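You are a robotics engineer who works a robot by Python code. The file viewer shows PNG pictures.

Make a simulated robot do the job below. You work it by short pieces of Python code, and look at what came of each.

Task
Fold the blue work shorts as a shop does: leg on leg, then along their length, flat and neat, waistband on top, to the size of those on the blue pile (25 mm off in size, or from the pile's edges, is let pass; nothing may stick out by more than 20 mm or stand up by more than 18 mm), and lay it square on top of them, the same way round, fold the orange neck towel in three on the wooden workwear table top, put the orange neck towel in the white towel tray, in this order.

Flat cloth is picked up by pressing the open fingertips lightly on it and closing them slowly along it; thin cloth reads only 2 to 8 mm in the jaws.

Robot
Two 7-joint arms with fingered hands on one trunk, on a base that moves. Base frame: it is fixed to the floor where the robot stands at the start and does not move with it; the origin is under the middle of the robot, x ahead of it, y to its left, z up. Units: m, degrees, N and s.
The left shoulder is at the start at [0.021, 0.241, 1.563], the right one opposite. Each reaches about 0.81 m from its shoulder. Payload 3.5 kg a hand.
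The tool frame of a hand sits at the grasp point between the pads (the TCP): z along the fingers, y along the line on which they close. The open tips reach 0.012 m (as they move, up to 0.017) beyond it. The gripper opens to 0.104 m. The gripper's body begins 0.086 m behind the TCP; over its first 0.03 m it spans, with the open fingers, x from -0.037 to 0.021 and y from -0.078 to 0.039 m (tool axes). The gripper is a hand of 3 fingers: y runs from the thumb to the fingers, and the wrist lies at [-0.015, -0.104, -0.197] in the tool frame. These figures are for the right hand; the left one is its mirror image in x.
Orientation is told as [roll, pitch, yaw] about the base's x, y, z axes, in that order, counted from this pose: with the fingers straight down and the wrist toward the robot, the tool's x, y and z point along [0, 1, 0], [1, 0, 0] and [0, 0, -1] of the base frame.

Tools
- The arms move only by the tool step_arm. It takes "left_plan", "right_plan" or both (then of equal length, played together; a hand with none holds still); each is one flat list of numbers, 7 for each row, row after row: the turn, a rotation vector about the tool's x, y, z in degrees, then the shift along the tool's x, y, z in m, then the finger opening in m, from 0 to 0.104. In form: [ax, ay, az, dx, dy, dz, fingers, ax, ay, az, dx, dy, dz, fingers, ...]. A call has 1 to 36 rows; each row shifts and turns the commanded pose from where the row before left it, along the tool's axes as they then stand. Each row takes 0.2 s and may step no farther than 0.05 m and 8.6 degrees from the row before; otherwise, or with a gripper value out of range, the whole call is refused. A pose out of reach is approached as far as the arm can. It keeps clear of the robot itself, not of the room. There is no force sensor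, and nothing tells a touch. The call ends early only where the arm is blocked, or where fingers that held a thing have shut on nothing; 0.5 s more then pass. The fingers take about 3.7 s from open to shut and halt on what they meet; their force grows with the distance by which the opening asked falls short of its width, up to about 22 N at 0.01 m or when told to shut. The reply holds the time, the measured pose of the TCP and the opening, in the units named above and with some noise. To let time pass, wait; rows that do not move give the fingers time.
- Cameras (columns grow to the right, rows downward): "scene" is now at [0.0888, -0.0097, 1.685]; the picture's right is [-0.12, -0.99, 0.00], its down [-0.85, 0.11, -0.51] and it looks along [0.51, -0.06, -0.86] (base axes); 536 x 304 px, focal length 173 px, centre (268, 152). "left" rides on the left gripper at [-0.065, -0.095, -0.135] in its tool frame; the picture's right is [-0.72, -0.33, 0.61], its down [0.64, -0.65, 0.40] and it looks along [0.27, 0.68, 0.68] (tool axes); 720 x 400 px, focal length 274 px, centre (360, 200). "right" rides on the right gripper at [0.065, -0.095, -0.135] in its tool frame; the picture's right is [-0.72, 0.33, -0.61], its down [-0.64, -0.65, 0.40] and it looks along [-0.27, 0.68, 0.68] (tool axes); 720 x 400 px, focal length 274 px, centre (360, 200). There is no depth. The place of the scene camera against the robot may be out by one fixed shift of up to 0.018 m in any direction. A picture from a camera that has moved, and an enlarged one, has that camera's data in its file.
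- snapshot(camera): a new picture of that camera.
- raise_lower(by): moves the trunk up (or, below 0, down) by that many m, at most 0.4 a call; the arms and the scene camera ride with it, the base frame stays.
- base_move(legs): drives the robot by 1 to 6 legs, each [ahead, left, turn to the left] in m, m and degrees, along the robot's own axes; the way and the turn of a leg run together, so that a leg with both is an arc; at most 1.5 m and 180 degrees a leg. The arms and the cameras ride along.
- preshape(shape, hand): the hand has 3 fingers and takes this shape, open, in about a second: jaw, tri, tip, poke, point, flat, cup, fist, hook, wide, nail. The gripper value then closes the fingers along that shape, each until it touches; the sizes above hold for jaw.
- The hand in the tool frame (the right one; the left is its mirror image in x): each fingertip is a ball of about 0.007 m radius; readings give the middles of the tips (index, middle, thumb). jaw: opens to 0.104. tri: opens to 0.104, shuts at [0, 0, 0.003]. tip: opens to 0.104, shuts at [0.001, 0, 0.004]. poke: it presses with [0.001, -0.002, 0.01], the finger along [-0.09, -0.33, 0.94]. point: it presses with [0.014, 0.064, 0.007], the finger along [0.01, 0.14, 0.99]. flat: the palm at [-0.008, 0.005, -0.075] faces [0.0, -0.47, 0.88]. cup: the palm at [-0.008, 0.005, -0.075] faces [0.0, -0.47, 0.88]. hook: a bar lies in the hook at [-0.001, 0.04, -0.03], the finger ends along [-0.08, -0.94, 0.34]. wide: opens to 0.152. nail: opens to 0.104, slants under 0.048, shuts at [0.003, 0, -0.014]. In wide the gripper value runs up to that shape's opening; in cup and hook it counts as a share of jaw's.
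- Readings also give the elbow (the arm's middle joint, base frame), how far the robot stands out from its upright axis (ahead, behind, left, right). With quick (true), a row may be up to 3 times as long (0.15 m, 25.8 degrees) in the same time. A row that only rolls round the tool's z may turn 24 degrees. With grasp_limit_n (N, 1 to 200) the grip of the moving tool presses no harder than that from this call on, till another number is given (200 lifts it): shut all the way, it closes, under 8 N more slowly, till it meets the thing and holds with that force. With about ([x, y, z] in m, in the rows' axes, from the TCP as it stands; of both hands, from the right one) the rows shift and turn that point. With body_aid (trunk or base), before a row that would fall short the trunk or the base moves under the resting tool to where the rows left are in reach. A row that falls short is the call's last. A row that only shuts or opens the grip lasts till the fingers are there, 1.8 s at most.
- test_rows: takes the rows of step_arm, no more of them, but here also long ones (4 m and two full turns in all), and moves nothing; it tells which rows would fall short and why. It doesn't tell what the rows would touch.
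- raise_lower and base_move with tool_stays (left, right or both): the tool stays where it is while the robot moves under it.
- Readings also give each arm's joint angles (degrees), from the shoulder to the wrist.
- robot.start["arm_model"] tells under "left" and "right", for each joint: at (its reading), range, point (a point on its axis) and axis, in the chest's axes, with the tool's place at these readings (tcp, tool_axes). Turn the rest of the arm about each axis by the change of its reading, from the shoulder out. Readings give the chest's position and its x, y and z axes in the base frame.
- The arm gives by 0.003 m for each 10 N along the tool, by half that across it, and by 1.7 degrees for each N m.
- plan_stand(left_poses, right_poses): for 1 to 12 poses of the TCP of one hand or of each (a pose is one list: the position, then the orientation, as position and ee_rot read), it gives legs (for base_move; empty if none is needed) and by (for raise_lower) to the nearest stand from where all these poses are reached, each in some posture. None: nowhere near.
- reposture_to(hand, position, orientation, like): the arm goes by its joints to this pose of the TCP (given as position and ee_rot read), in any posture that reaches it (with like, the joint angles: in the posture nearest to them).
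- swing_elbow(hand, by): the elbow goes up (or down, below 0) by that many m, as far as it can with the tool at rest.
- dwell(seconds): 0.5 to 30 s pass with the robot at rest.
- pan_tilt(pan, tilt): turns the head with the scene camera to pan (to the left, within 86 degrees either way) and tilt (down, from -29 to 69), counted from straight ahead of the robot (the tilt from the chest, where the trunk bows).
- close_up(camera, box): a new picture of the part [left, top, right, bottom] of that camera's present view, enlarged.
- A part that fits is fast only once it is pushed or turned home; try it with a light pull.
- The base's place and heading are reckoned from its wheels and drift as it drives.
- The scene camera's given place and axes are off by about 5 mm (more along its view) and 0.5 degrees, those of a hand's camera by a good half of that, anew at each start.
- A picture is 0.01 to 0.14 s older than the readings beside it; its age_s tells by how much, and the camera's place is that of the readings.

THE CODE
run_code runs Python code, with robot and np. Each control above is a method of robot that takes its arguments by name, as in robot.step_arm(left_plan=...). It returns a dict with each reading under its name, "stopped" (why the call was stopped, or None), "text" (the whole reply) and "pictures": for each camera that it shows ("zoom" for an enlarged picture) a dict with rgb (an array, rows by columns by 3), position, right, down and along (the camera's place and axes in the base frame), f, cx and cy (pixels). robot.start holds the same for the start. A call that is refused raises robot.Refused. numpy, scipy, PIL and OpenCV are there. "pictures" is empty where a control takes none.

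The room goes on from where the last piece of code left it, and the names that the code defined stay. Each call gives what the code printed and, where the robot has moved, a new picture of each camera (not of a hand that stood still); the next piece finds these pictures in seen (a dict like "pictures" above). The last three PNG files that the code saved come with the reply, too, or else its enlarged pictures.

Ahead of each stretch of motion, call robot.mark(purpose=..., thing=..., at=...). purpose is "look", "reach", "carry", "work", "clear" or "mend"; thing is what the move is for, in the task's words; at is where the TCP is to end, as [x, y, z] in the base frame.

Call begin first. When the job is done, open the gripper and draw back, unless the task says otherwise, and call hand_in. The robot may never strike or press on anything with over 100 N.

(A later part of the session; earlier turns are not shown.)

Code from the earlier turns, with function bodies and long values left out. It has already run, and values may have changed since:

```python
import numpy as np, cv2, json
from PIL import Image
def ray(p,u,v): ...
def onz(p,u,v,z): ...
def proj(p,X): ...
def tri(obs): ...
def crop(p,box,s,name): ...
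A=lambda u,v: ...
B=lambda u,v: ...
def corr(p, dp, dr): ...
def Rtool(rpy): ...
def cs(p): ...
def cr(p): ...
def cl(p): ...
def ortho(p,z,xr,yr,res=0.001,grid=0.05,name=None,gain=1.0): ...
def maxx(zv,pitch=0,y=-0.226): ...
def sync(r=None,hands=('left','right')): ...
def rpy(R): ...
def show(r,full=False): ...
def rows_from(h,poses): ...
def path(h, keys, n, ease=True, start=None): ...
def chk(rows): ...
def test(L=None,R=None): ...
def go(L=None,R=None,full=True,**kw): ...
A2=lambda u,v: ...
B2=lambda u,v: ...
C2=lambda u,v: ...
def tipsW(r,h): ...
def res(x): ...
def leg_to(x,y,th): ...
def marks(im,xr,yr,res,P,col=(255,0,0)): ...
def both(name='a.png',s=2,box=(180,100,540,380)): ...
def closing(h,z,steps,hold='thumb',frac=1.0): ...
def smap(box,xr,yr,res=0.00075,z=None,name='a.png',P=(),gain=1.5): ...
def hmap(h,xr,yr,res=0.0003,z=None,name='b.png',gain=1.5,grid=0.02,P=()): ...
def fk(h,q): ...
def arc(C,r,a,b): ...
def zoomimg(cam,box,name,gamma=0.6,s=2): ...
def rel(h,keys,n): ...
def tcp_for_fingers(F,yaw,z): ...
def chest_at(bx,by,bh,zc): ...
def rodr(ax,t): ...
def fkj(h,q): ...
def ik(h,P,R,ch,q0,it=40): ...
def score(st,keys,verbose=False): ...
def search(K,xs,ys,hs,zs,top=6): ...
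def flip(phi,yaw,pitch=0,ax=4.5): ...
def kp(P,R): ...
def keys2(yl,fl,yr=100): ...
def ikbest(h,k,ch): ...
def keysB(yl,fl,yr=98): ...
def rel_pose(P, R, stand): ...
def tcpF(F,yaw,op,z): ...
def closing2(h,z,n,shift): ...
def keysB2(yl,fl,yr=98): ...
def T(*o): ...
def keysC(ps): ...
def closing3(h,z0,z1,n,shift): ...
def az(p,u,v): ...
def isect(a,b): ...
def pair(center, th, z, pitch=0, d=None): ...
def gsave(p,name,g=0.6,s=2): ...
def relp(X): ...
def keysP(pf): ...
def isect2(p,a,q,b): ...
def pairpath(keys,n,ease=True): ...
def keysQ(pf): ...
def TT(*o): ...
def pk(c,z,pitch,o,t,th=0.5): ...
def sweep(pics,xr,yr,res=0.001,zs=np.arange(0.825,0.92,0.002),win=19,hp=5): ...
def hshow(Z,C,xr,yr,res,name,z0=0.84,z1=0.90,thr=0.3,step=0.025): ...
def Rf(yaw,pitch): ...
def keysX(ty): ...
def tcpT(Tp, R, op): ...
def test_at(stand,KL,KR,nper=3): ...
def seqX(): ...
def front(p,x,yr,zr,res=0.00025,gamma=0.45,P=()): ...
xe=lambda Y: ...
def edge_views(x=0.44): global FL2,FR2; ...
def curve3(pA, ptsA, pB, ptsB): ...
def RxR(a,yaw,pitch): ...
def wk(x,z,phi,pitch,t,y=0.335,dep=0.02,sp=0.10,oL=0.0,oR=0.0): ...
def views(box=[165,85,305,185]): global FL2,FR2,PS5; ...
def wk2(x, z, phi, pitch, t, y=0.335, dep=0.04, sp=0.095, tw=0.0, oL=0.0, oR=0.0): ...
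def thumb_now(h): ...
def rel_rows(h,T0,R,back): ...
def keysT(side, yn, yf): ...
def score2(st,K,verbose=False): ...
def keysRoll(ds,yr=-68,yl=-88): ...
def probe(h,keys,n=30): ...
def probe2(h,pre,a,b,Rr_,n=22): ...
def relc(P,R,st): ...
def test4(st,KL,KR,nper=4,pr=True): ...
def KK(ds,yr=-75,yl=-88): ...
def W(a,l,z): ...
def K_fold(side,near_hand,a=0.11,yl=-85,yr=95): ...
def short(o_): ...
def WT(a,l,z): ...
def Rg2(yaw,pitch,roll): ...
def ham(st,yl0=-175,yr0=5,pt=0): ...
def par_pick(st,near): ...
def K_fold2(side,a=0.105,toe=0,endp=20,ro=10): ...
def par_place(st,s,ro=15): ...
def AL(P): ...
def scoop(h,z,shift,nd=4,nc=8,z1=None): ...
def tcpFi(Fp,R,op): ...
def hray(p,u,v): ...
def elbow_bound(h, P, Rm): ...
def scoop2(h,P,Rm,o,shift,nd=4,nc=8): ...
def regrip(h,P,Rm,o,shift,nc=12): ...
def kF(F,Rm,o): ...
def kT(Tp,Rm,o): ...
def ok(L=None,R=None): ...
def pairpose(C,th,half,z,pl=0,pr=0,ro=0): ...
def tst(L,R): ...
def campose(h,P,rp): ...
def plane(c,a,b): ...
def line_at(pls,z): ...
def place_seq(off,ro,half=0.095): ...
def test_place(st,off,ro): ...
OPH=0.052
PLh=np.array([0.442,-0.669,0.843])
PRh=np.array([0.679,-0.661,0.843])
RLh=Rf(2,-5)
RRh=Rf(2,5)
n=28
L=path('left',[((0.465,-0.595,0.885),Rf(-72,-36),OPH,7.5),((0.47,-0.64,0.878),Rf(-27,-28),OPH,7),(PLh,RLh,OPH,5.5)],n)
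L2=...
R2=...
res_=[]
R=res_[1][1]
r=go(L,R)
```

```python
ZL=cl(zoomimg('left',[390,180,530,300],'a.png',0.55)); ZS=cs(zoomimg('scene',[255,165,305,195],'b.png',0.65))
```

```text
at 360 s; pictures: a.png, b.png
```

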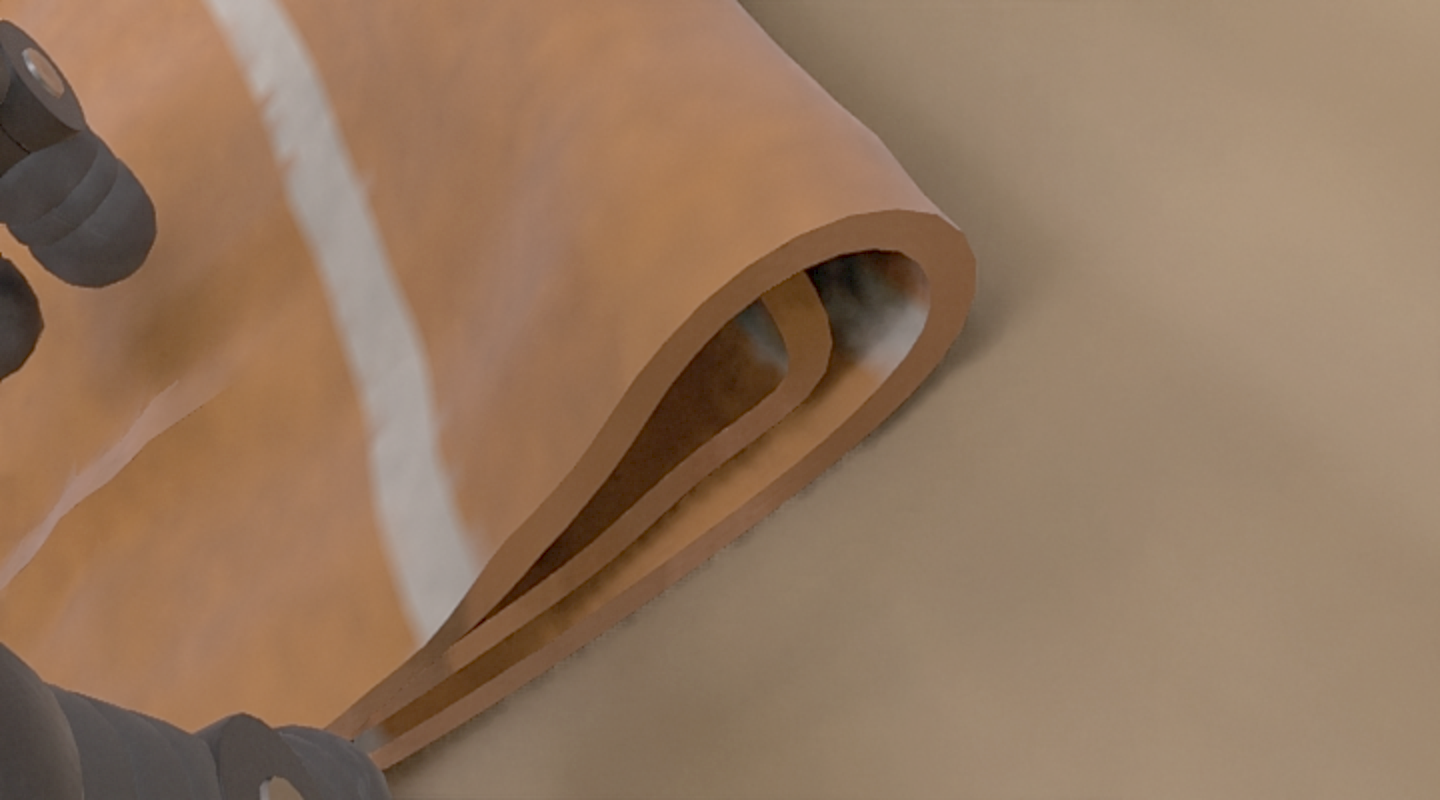

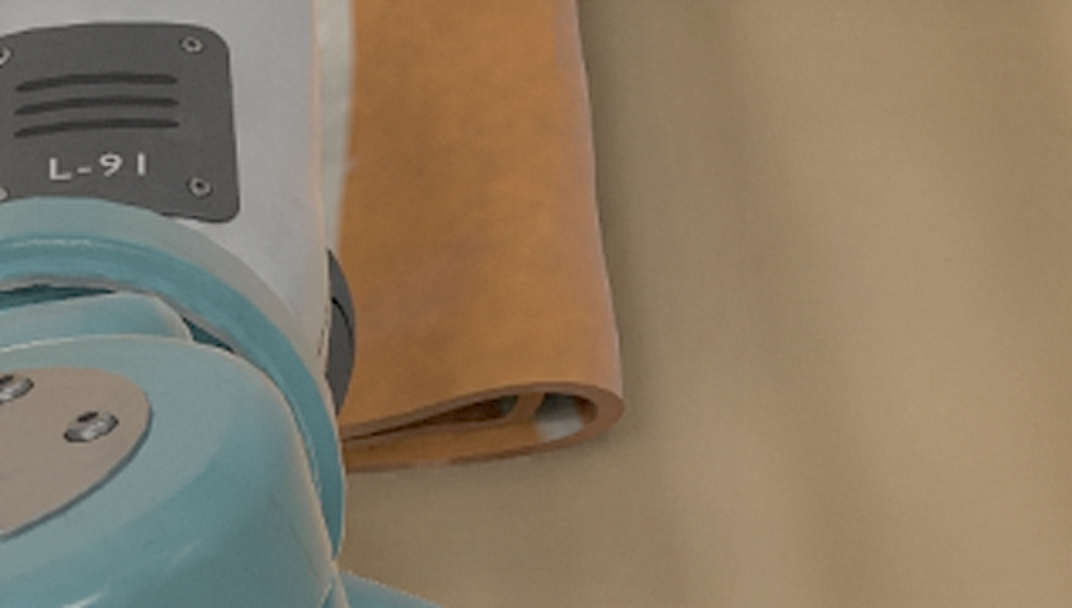

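```python
print(TT((ZL,770,255),(ZS,540,381)),TT((ZL,880,360),(ZS,545,438)),TT((ZL,830,340),(ZS,538,415)),TT((ZL,976,270),(ZS,624,402)))
FRh=cr(robot.snapshot(camera='right')['pictures']['right']); FLh=cl(robot.snapshot(camera='left')['pictures']['left'])
print(FLh['position'],FRh['position'])
# end face of the packet seen in the plane x = 0.427
def planeview(p,x,yr,zr,res,name,gain=1.5):
    ys=np.arange(yr[1],yr[0],-res); zs=np.arange(zr[1],zr[0],-res); Y,Z=np.meshgrid(ys,zs); Wp=np.stack([np.full_like(Y,x),Y,Z],-1)
    uv=proj(p,Wp).astype(np.float32)-0.5; im=np.clip(cv2.remap(p['rgb'],uv[...,0],uv[...,1],cv2.INTER_CUBIC).astype(float)*gain,0,255).astype(np.uint8)
    for gz in np.arange(0.80,zr[1],0.01):
        rr_=int((zr[1]-gz)/res); cv2.line(im,(0,rr_),(im.shape[1],rr_),(255,255,255),1); cv2.putText(im,'%.2f'%gz,(2,rr_-2),0,0.4,(255,255,0),1)
    Image.fromarray(im).save(name)
planeview(ZL,0.4265,(-0.75,-0.66),(0.79,0.85),0.0001,'a.png')
ZL2=cl(zoomimg('left',[300,50,500,230],'b.png',0.55))
```

```text
([0.4305, -0.726, 0.8299], [[0.3, -0.5], [-0.4, 0.3]]) ([0.4264, -0.7272, 0.8132], [[0.9, -2.5], [-1.2, 1.0]]) ([0.4285, -0.7255, 0.8177], [[1.8, -5.3], [-2.5, 2.0]]) ([0.4349, -0.74, 0.8033], [[5.9, -10.9], [-6.0, 3.3]])
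[ 0.34002936 -0.73488818  0.96915193] [ 0.59351556 -0.59865203  0.98545005]
at 360 s; pictures: a.png, b.png
```

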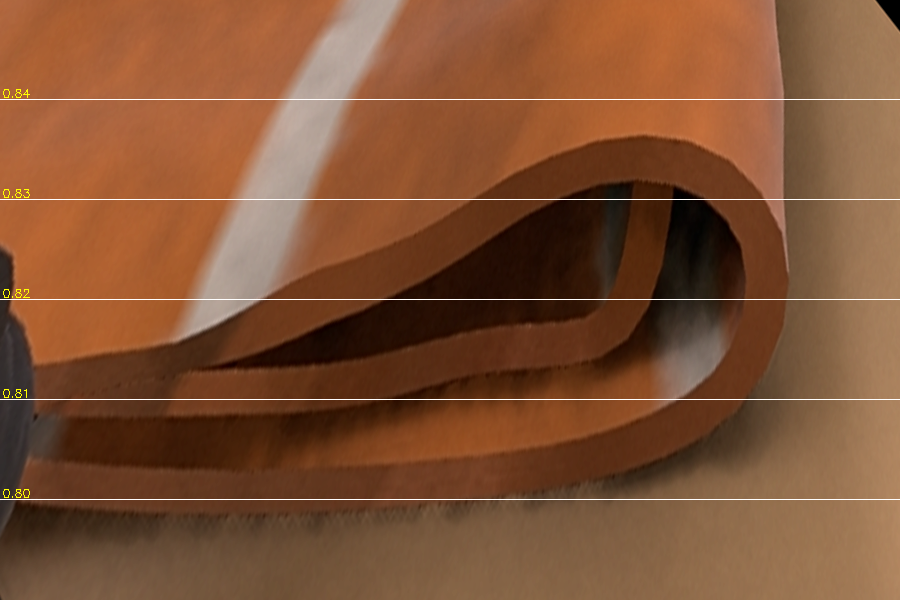

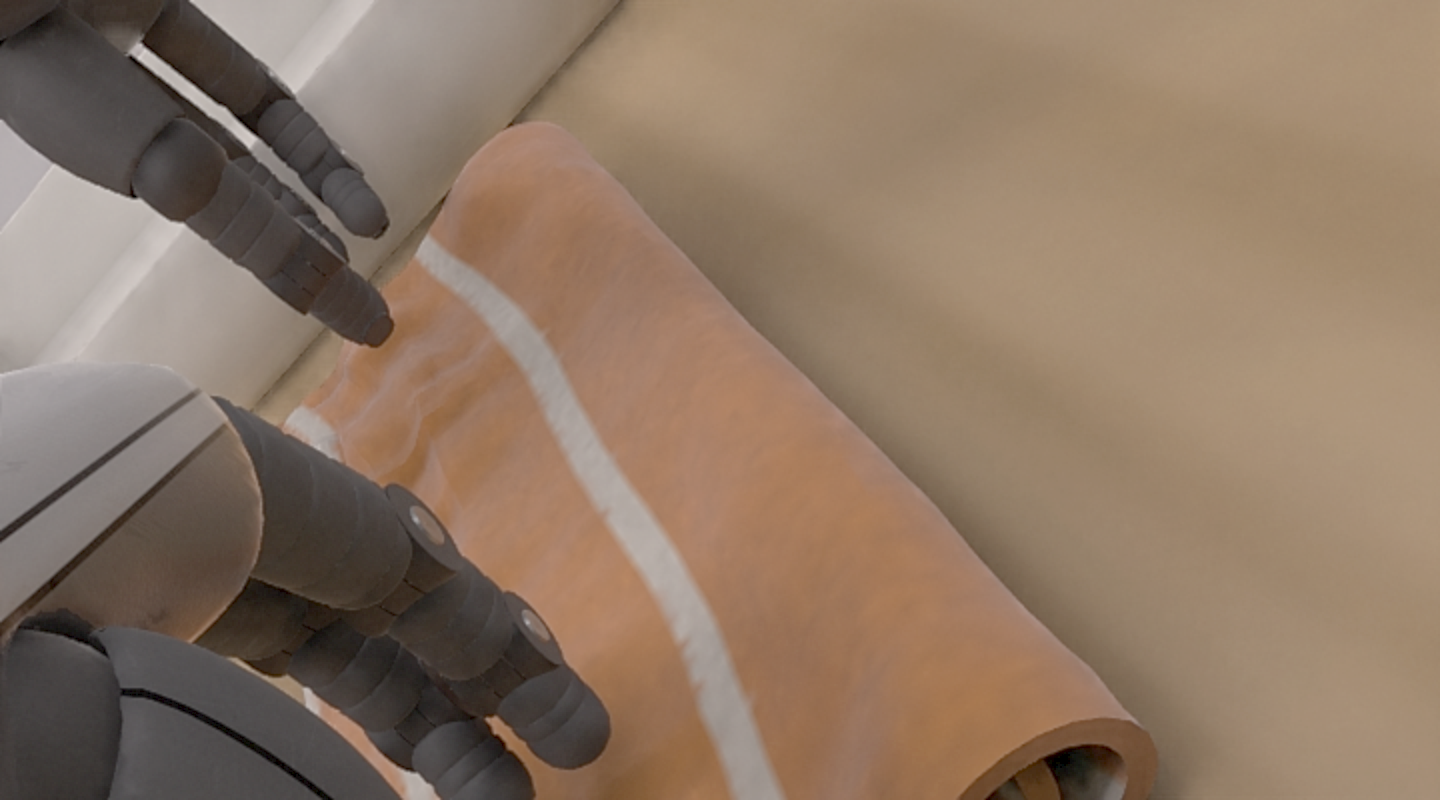

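```python
o_=0.062
PLp=np.array([0.478,-0.7265,0.8205]); PRp=np.array([0.642,-0.7195,0.8205]); Rp=Rf(2,0)
L=path('left',[(PLp+[-0.004,0.008,0.028],Rp,o_,1.3),(PLp,Rp,o_,1)],10); R=path('right',[(PRp+[0.004,0.008,0.028],Rp,o_,1.3),(PRp,Rp,o_,1)],10)
L+=[L[-1]]*2; R+=[R[-1]]*2
PLh=np.array([0.442,-0.669,0.838]); PRh=np.array([0.682,-0.661,0.838])
L+=path('left',[(PLp+[-0.003,0.005,0.024],Rp,o_,1),(PLh,RLh,OPH,1.4)],10,start=L[-1]); R+=path('right',[(PRp+[0.003,0.005,0.024],Rp,o_,1),(PRh,RRh,OPH,1.4)],10,start=R[-1])
if ok(L,R):
    robot.mark(purpose='work',thing='orange neck towel',at=[round(float(v),3) for v in PLp])
    r=go(L,R)
    ZL=cl(zoomimg('left',[300,40,540,320],'b.png',0.55)); ZS=cs(zoomimg('scene',[255,165,305,195],'c.png',0.65))
    planeview(ZL,0.4265,(-0.76,-0.66),(0.79,0.85),0.0001,'a.png')
```

```text
every row is in reach
left fingertips at the last pose, as now bent (base frame): [[0.475, -0.673, 0.836], [0.475, -0.656, 0.836], [0.409, -0.67, 0.831]]
right fingertips at the last pose, as now bent (base frame): [[0.715, -0.654, 0.831], [0.716, -0.671, 0.831], [0.649, -0.662, 0.838]]
t 365.2 stopped None
  left [0.4412, -0.6681, 0.8373] [-0.2, -4.8, 2.0] open 0.0526 elbow [0.273, -0.382, 0.995] q [32.2, 11.9, -83.2, 111.1, -12.7, -94.9, 79.0]
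     tips [[-0.006, 0.0326, 0.0041], [0.0116, 0.0324, 0.0042], [-0.0006, -0.0341, 0.0034]] cmd [ 0.442 -0.669  0.838]
  right [0.6824, -0.6607, 0.8382] [-0.1, 4.9, 2.0] open 0.053 elbow [0.474, -0.887, 1.184] q [82.6, 6.1, -116.7, 64.4, 52.4, -51.4, 86.7]
     tips [[0.0065, 0.0341, 0.0033], [-0.0106, 0.0334, 0.0039], [-0.0001, -0.0338, 0.0027]] cmd [ 0.682 -0.661  0.838]
  base [0.1086, -0.6738, 5.5] out [0.64, 0.24, 0.33, 0.32] chest [0.1387, -0.6711, 1.2632] [0.9917, 0.0954, -0.0861] travel [-0.358, 0.396]
at 365 s; pictures: scene, right, left, b.png, c.png, a.png
```

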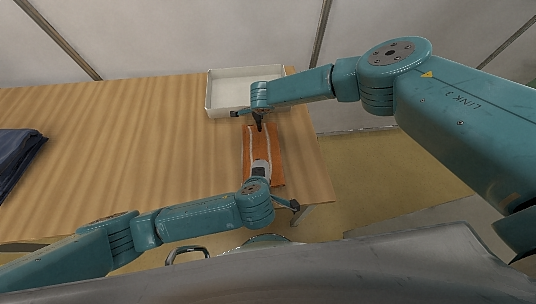

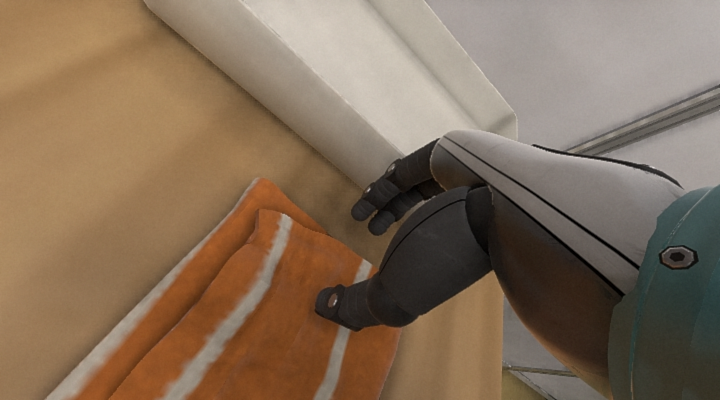

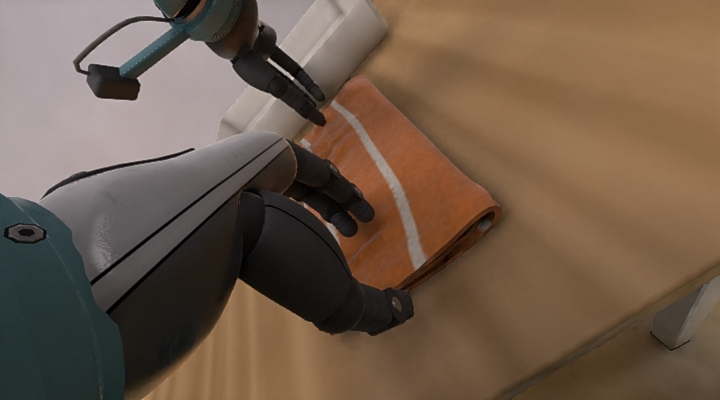

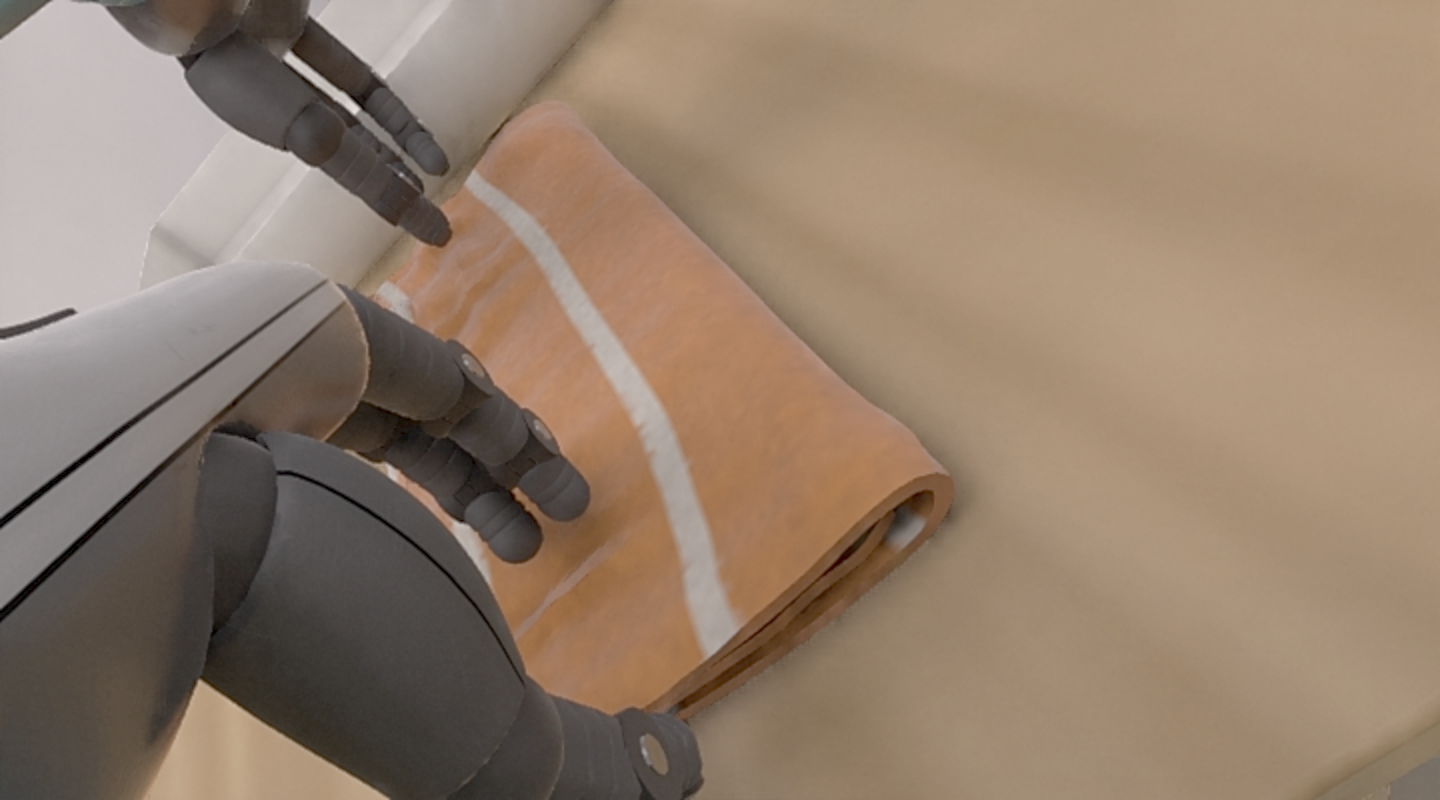

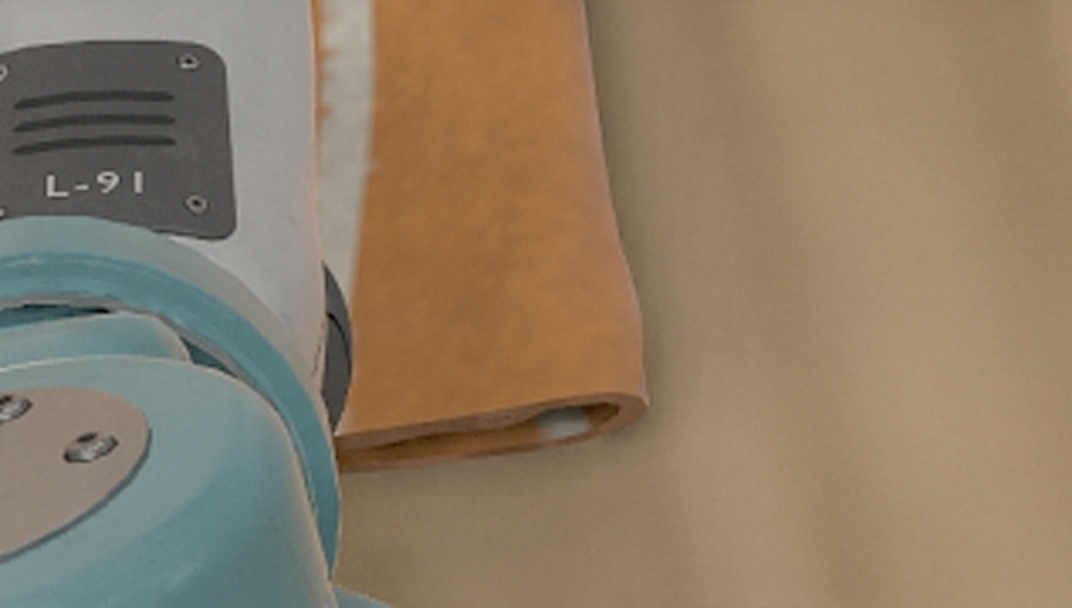

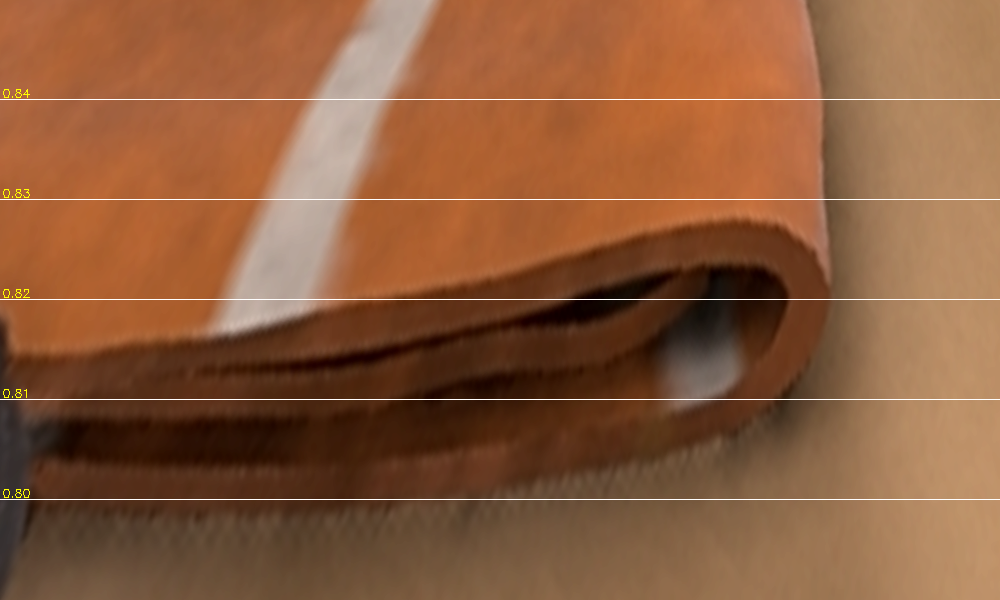

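```python
def scoop3(h,P0,R0_,P1,R1_,o,nd=4,nc=10):
    A_=path(h,[(P0,R0_,o)],nd); B_=path(h,[(P1,R1_,0.0)],nc,False,start=A_[-1])
    B_=[(p_,r_,(q_ if q_>0.005 else 0.0)) for p_,r_,q_ in B_]
    return A_+B_+[B_[-1]]*2
L=scoop3('left',np.array([0.442,-0.669,0.8147]),RLh,np.array([0.461,-0.6683,0.8135]),Rf(2,-8),OPH)
R=scoop3('right',np.array([0.682,-0.661,0.8150]),RRh,np.array([0.663,-0.6617,0.8140]),Rf(2,8),OPH)
if ok(L,R):
    robot.mark(purpose='reach',thing='orange neck towel',at=[0.461,-0.668,0.8135])
    r=go(L,R)
    zoomimg('left',[300,170,500,310],'a.png',0.55); zoomimg('right',[240,170,440,310],'b.png',0.55)
```

```text
every row is in reach
left fingertips at the last pose, as now bent (base frame): [[0.494, -0.673, 0.813], [0.494, -0.656, 0.813], [0.428, -0.669, 0.805]]
right fingertips at the last pose, as now bent (base frame): [[0.696, -0.655, 0.806], [0.696, -0.672, 0.806], [0.629, -0.663, 0.816]]
t 368.9 stopped None
  left [0.4627, -0.6669, 0.8175] [-0.4, -8.4, 2.2] open 0.0041 elbow [0.271, -0.382, 0.994] q [31.8, 11.9, -83.5, 105.1, -16.6, -88.5, 80.9]
     tips [[-0.0105, 0.0076, 0.0041], [0.0112, 0.0102, 0.0027], [-0.0001, -0.0119, 0.0031]] cmd [ 0.461  -0.6683  0.8135]
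  right [0.663, -0.6611, 0.8167] [0.3, 7.7, 2.3] open 0.0104 elbow [0.47, -0.889, 1.171] q [79.8, 6.4, -115.9, 64.3, 52.8, -51.1, 85.7]
     tips [[0.0066, 0.0082, 0.0032], [-0.0104, 0.0087, 0.0015], [0.0011, -0.0105, 0.002]] cmd [ 0.663  -0.6617  0.814 ]
  base [0.1086, -0.6738, 5.5] out [0.61, 0.24, 0.33, 0.32] chest [0.138, -0.671, 1.2632] [0.9918, 0.0955, -0.0855] travel [-0.358, 0.396]
at 370 s; pictures: scene, right, left, a.png, b.png
```

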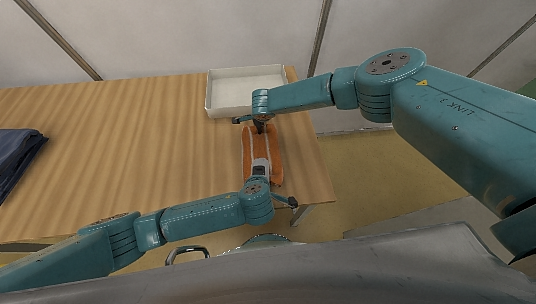

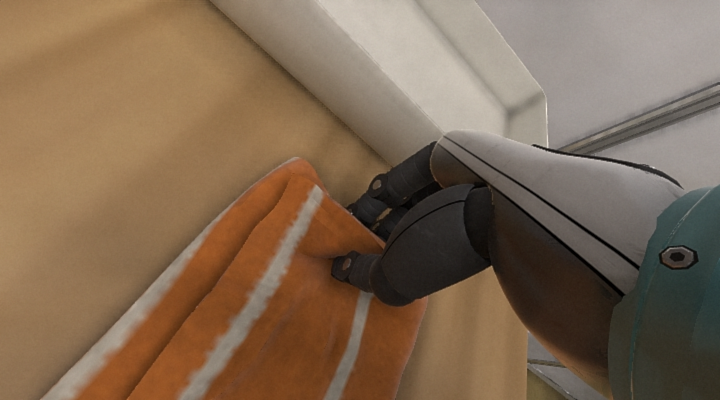

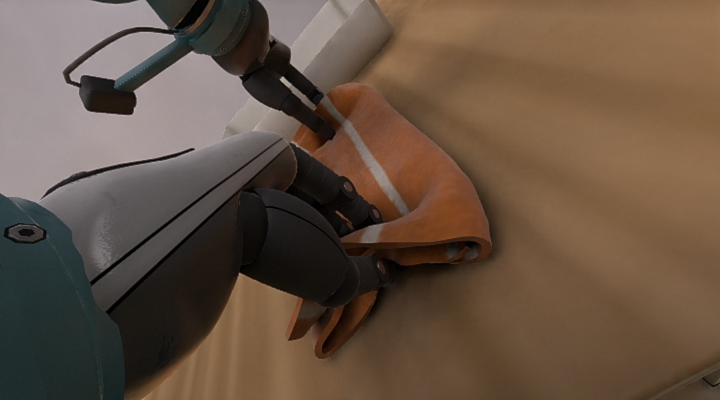

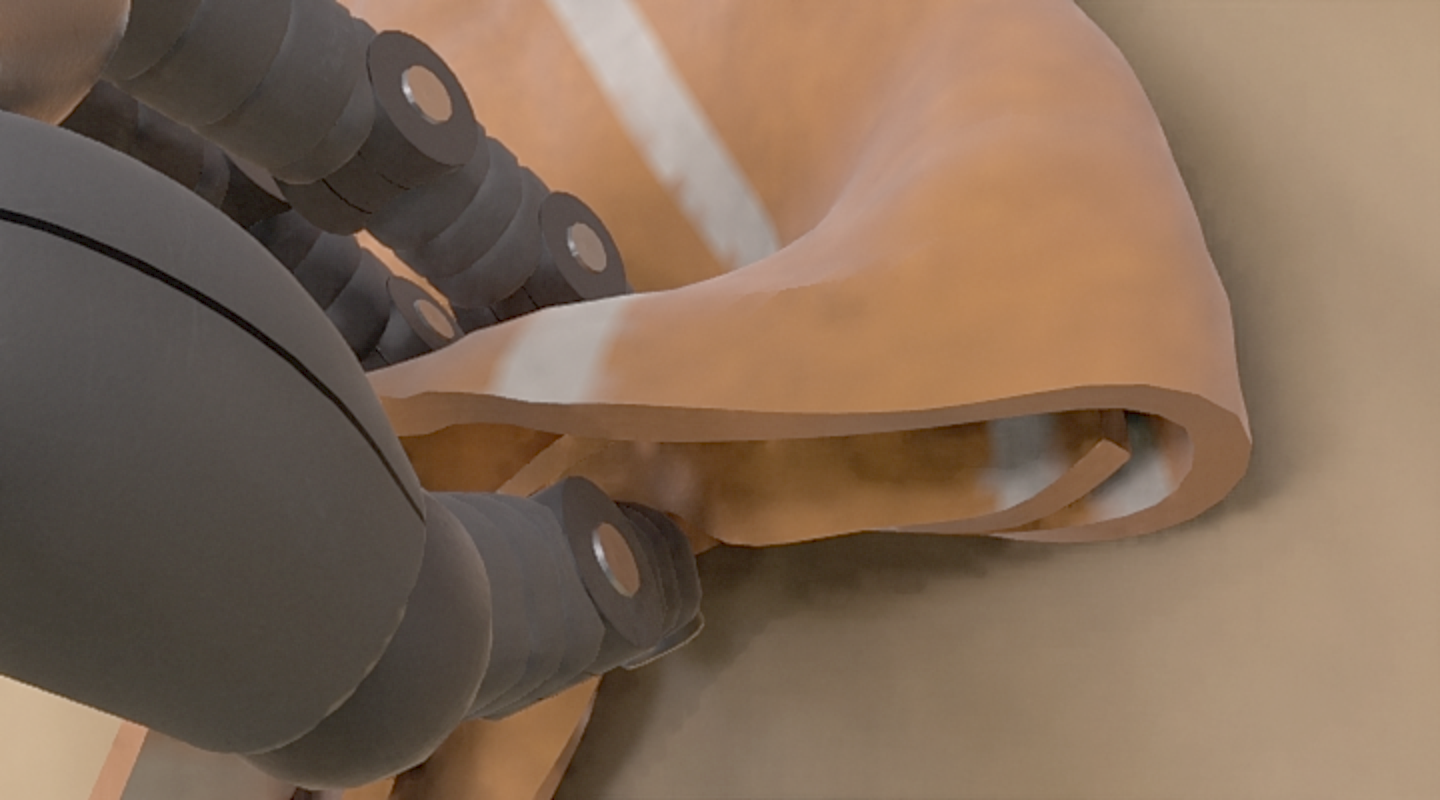

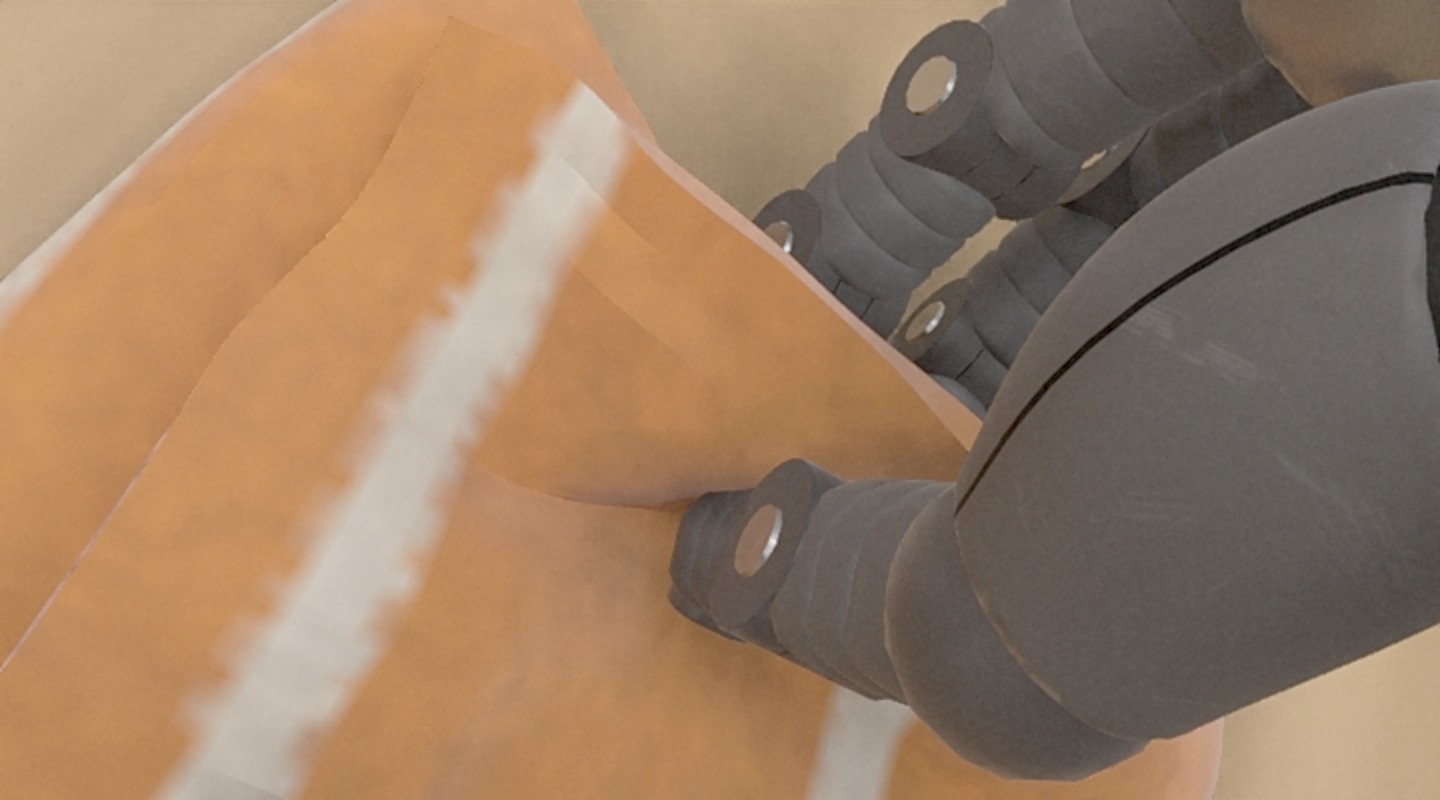

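```python
L=path('left',[((0.464,-0.6683,0.84),Rf(2,-8),0.0),((0.468,-0.666,0.872),Rf(0,-8),0.0)],7); R=path('right',[((0.663,-0.6617,0.84),Rf(2,8),0.0),((0.666,-0.666,0.872),Rf(0,8),0.0)],7)
if ok(L,R):
    robot.mark(purpose='carry',thing='orange neck towel',at=[0.875,-0.515,0.825])
    r=go(L,R)
    zoomimg('left',[260,40,560,400],'a.png',0.55); zoomimg('scene',[220,105,310,200],'c.png',0.7)
```

```text
every row is in reach
left fingertips at the last pose, as now bent (base frame): [[0.477, -0.675, 0.868], [0.478, -0.654, 0.869], [0.457, -0.665, 0.866]]
right fingertips at the last pose, as now bent (base frame): [[0.671, -0.655, 0.868], [0.674, -0.677, 0.868], [0.654, -0.665, 0.872]]
t 371.6 stopped None
  left [0.4687, -0.6648, 0.8714] [0.0, -7.8, 0.0] open 0.0032 elbow [0.289, -0.378, 1.005] q [35.7, 12.3, -80.5, 114.0, -11.2, -95.5, 74.8]
     tips [[-0.0095, 0.0071, 0.0041], [0.0114, 0.0095, 0.0035], [-0.0001, -0.0119, 0.0031]] cmd [ 0.468 -0.666  0.872]
  right [0.6669, -0.666, 0.8723] [-0.3, 7.9, 0.1] open 0.0007 elbow [0.48, -0.904, 1.208] q [87.0, 9.6, -114.4, 72.7, 56.9, -57.4, 86.8]
     tips [[0.0076, 0.005, 0.0038], [-0.0111, 0.0062, 0.0042], [-0.0014, -0.0106, 0.0035]] cmd [ 0.666 -0.666  0.872]
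  base [0.1086, -0.6738, 5.5] out [0.61, 0.24, 0.34, 0.34] chest [0.1389, -0.6713, 1.2632] [0.9917, 0.0954, -0.0862] travel [-0.358, 0.396]
at 372 s; pictures: scene, right, left, a.png, c.png
```

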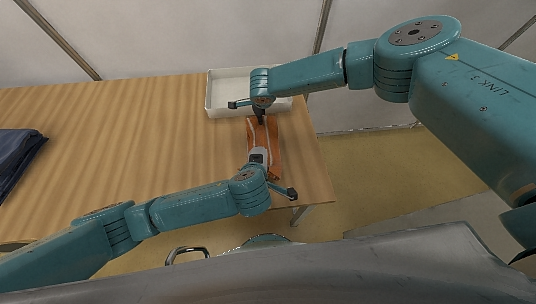

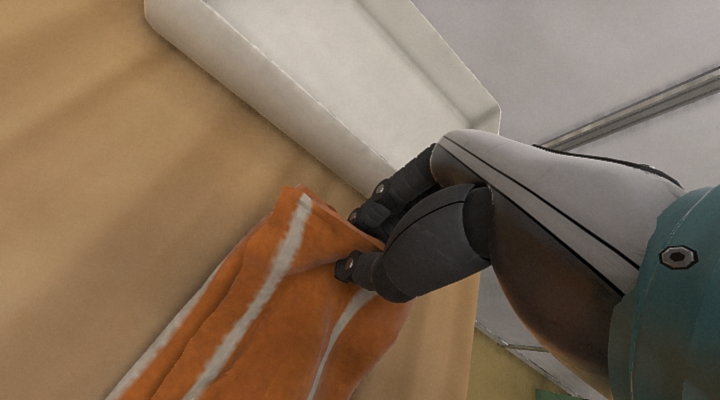

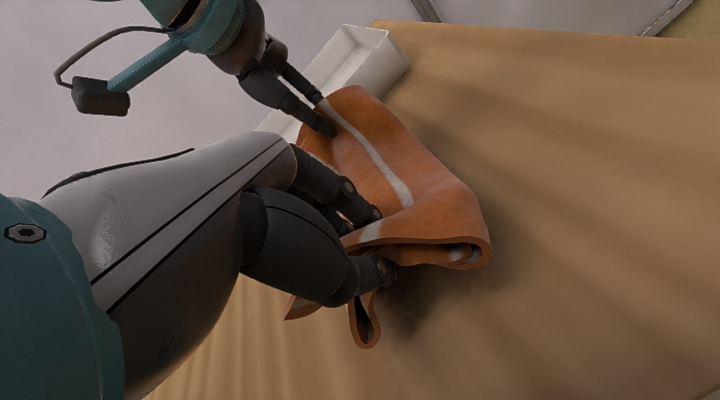

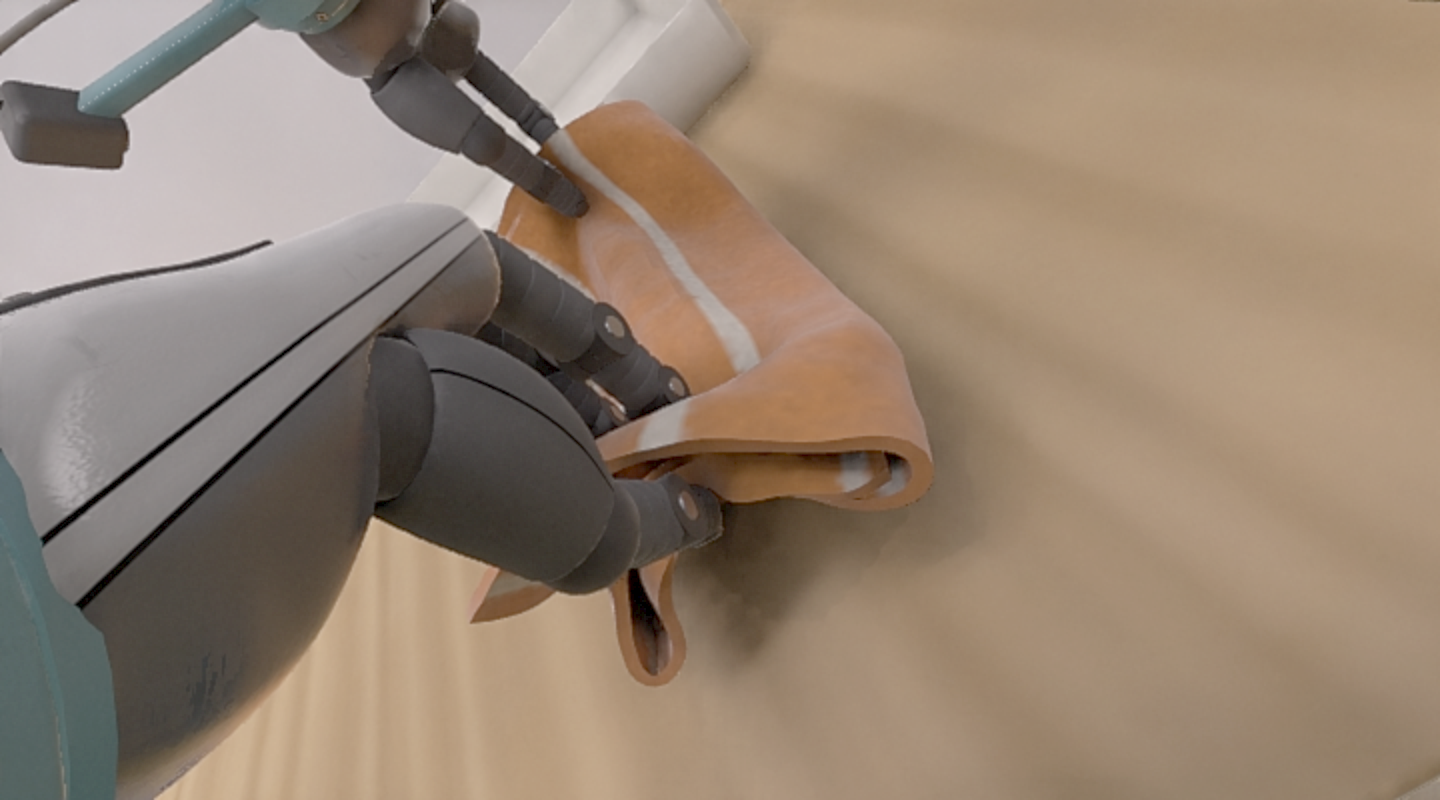

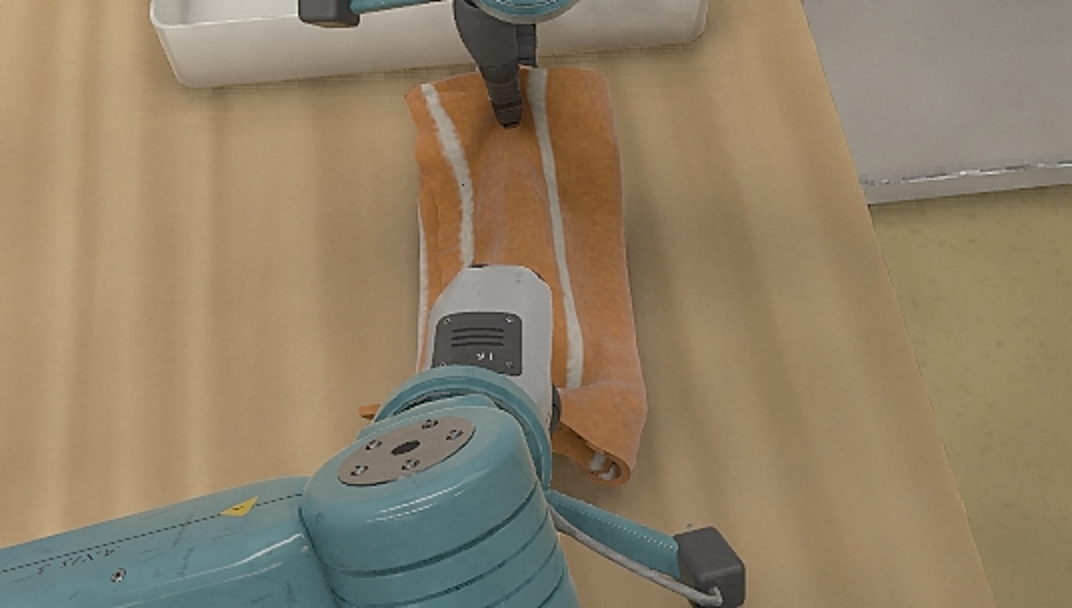

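```python
ZR=cr(zoomimg('right',[200,150,440,300],'a.png',0.55)); ZS=cs(zoomimg('scene',[238,105,288,150],'b.png',0.7)); ZL=cl(zoomimg('left',[280,70,420,190],'c.png',0.55))
```

```text
at 372 s; pictures: a.png, b.png, c.png
```

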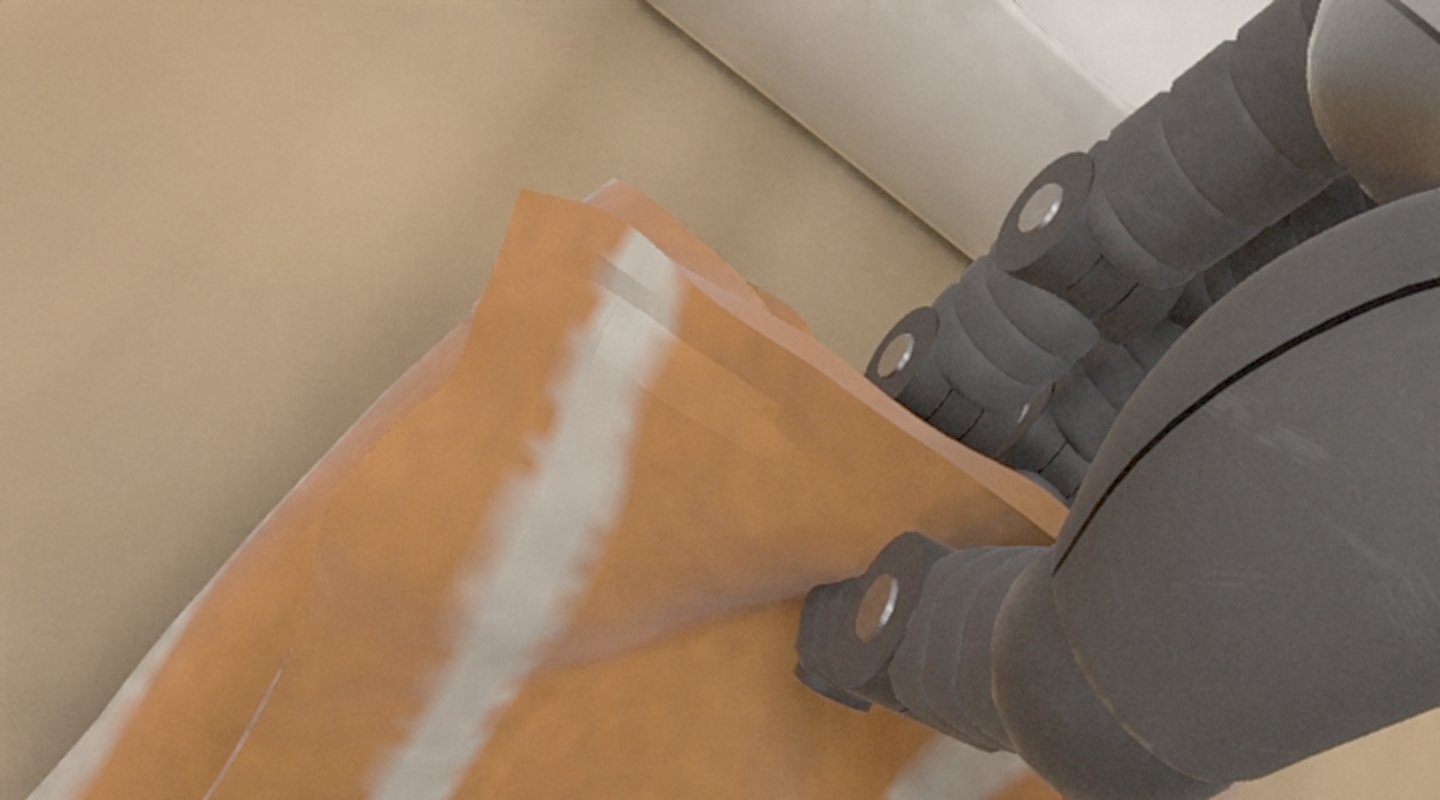

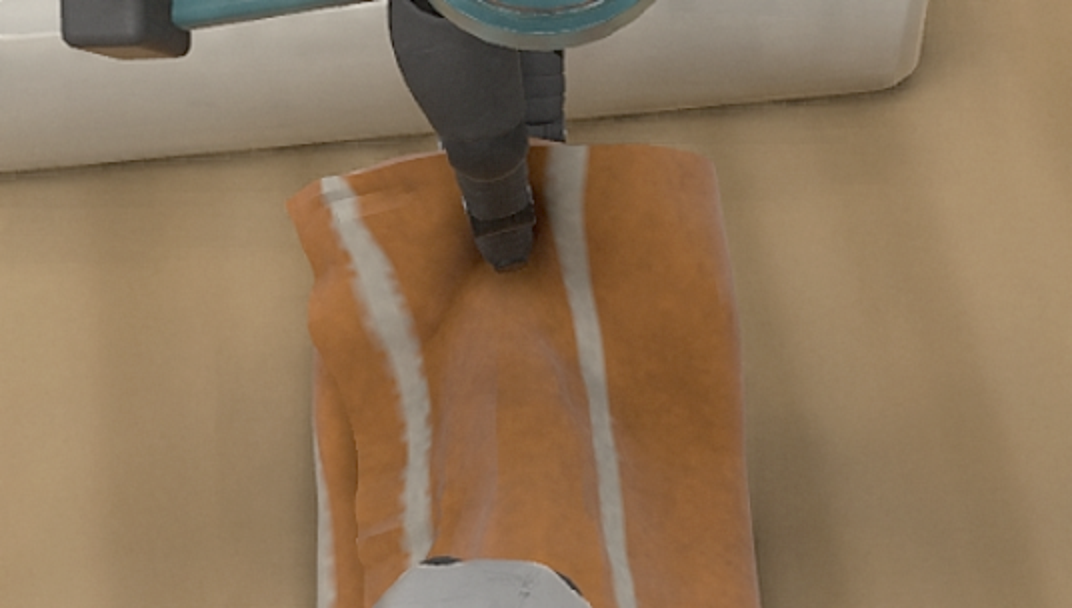

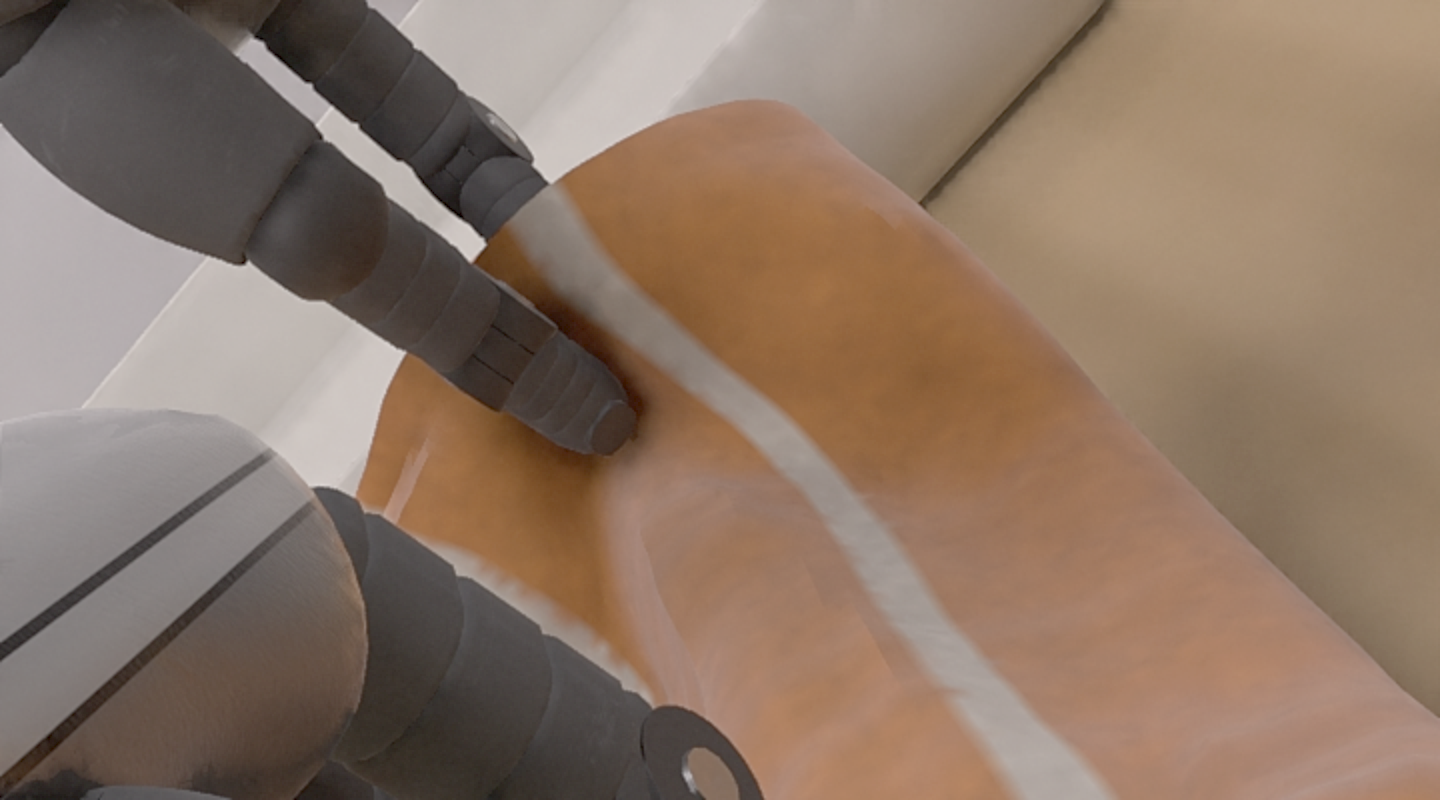

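```python
for z in (0.808,0.825,0.84,0.855,0.87): 
    X=onz(ZR,615/2,180/2,z); print(z,X.round(3),(proj(ZS,X)*2).round(0), '| mid crease',onz(ZR,200/2,600/2,z).round(3),(proj(ZS,onz(ZR,200/2,600/2,z))*2).round(0))
print('top corner',TT((ZR,522,190),(ZS,288,203)))
print('crease2 far end',TT((ZL,780,103),(ZS,708,155)))
```

```text
0.808 [ 0.72  -0.619  0.808] [352. 214.] | mid crease [ 0.631 -0.611  0.808] [320. 449.]
0.825 [ 0.709 -0.617  0.825] [341. 204.] | mid crease [ 0.628 -0.61   0.825] [310. 424.]
0.84 [ 0.7   -0.616  0.84 ] [331. 194.] | mid crease [ 0.625 -0.609  0.84 ] [301. 402.]
0.855 [ 0.691 -0.615  0.855] [320. 184.] | mid crease [ 0.622 -0.608  0.855] [292. 378.]
0.87 [ 0.681 -0.613  0.87 ] [309. 174.] | mid crease [ 0.619 -0.608  0.87 ] [282. 353.]
top corner ([0.6764, -0.6065, 0.8633], [[1.4, 0.2], [-0.4, 0.4]])
crease2 far end ([0.6799, -0.7244, 0.8739], [[0.7, -1.1], [-0.7, 0.2]])
at 372 s; pictures: none, as the robot has not moved
```

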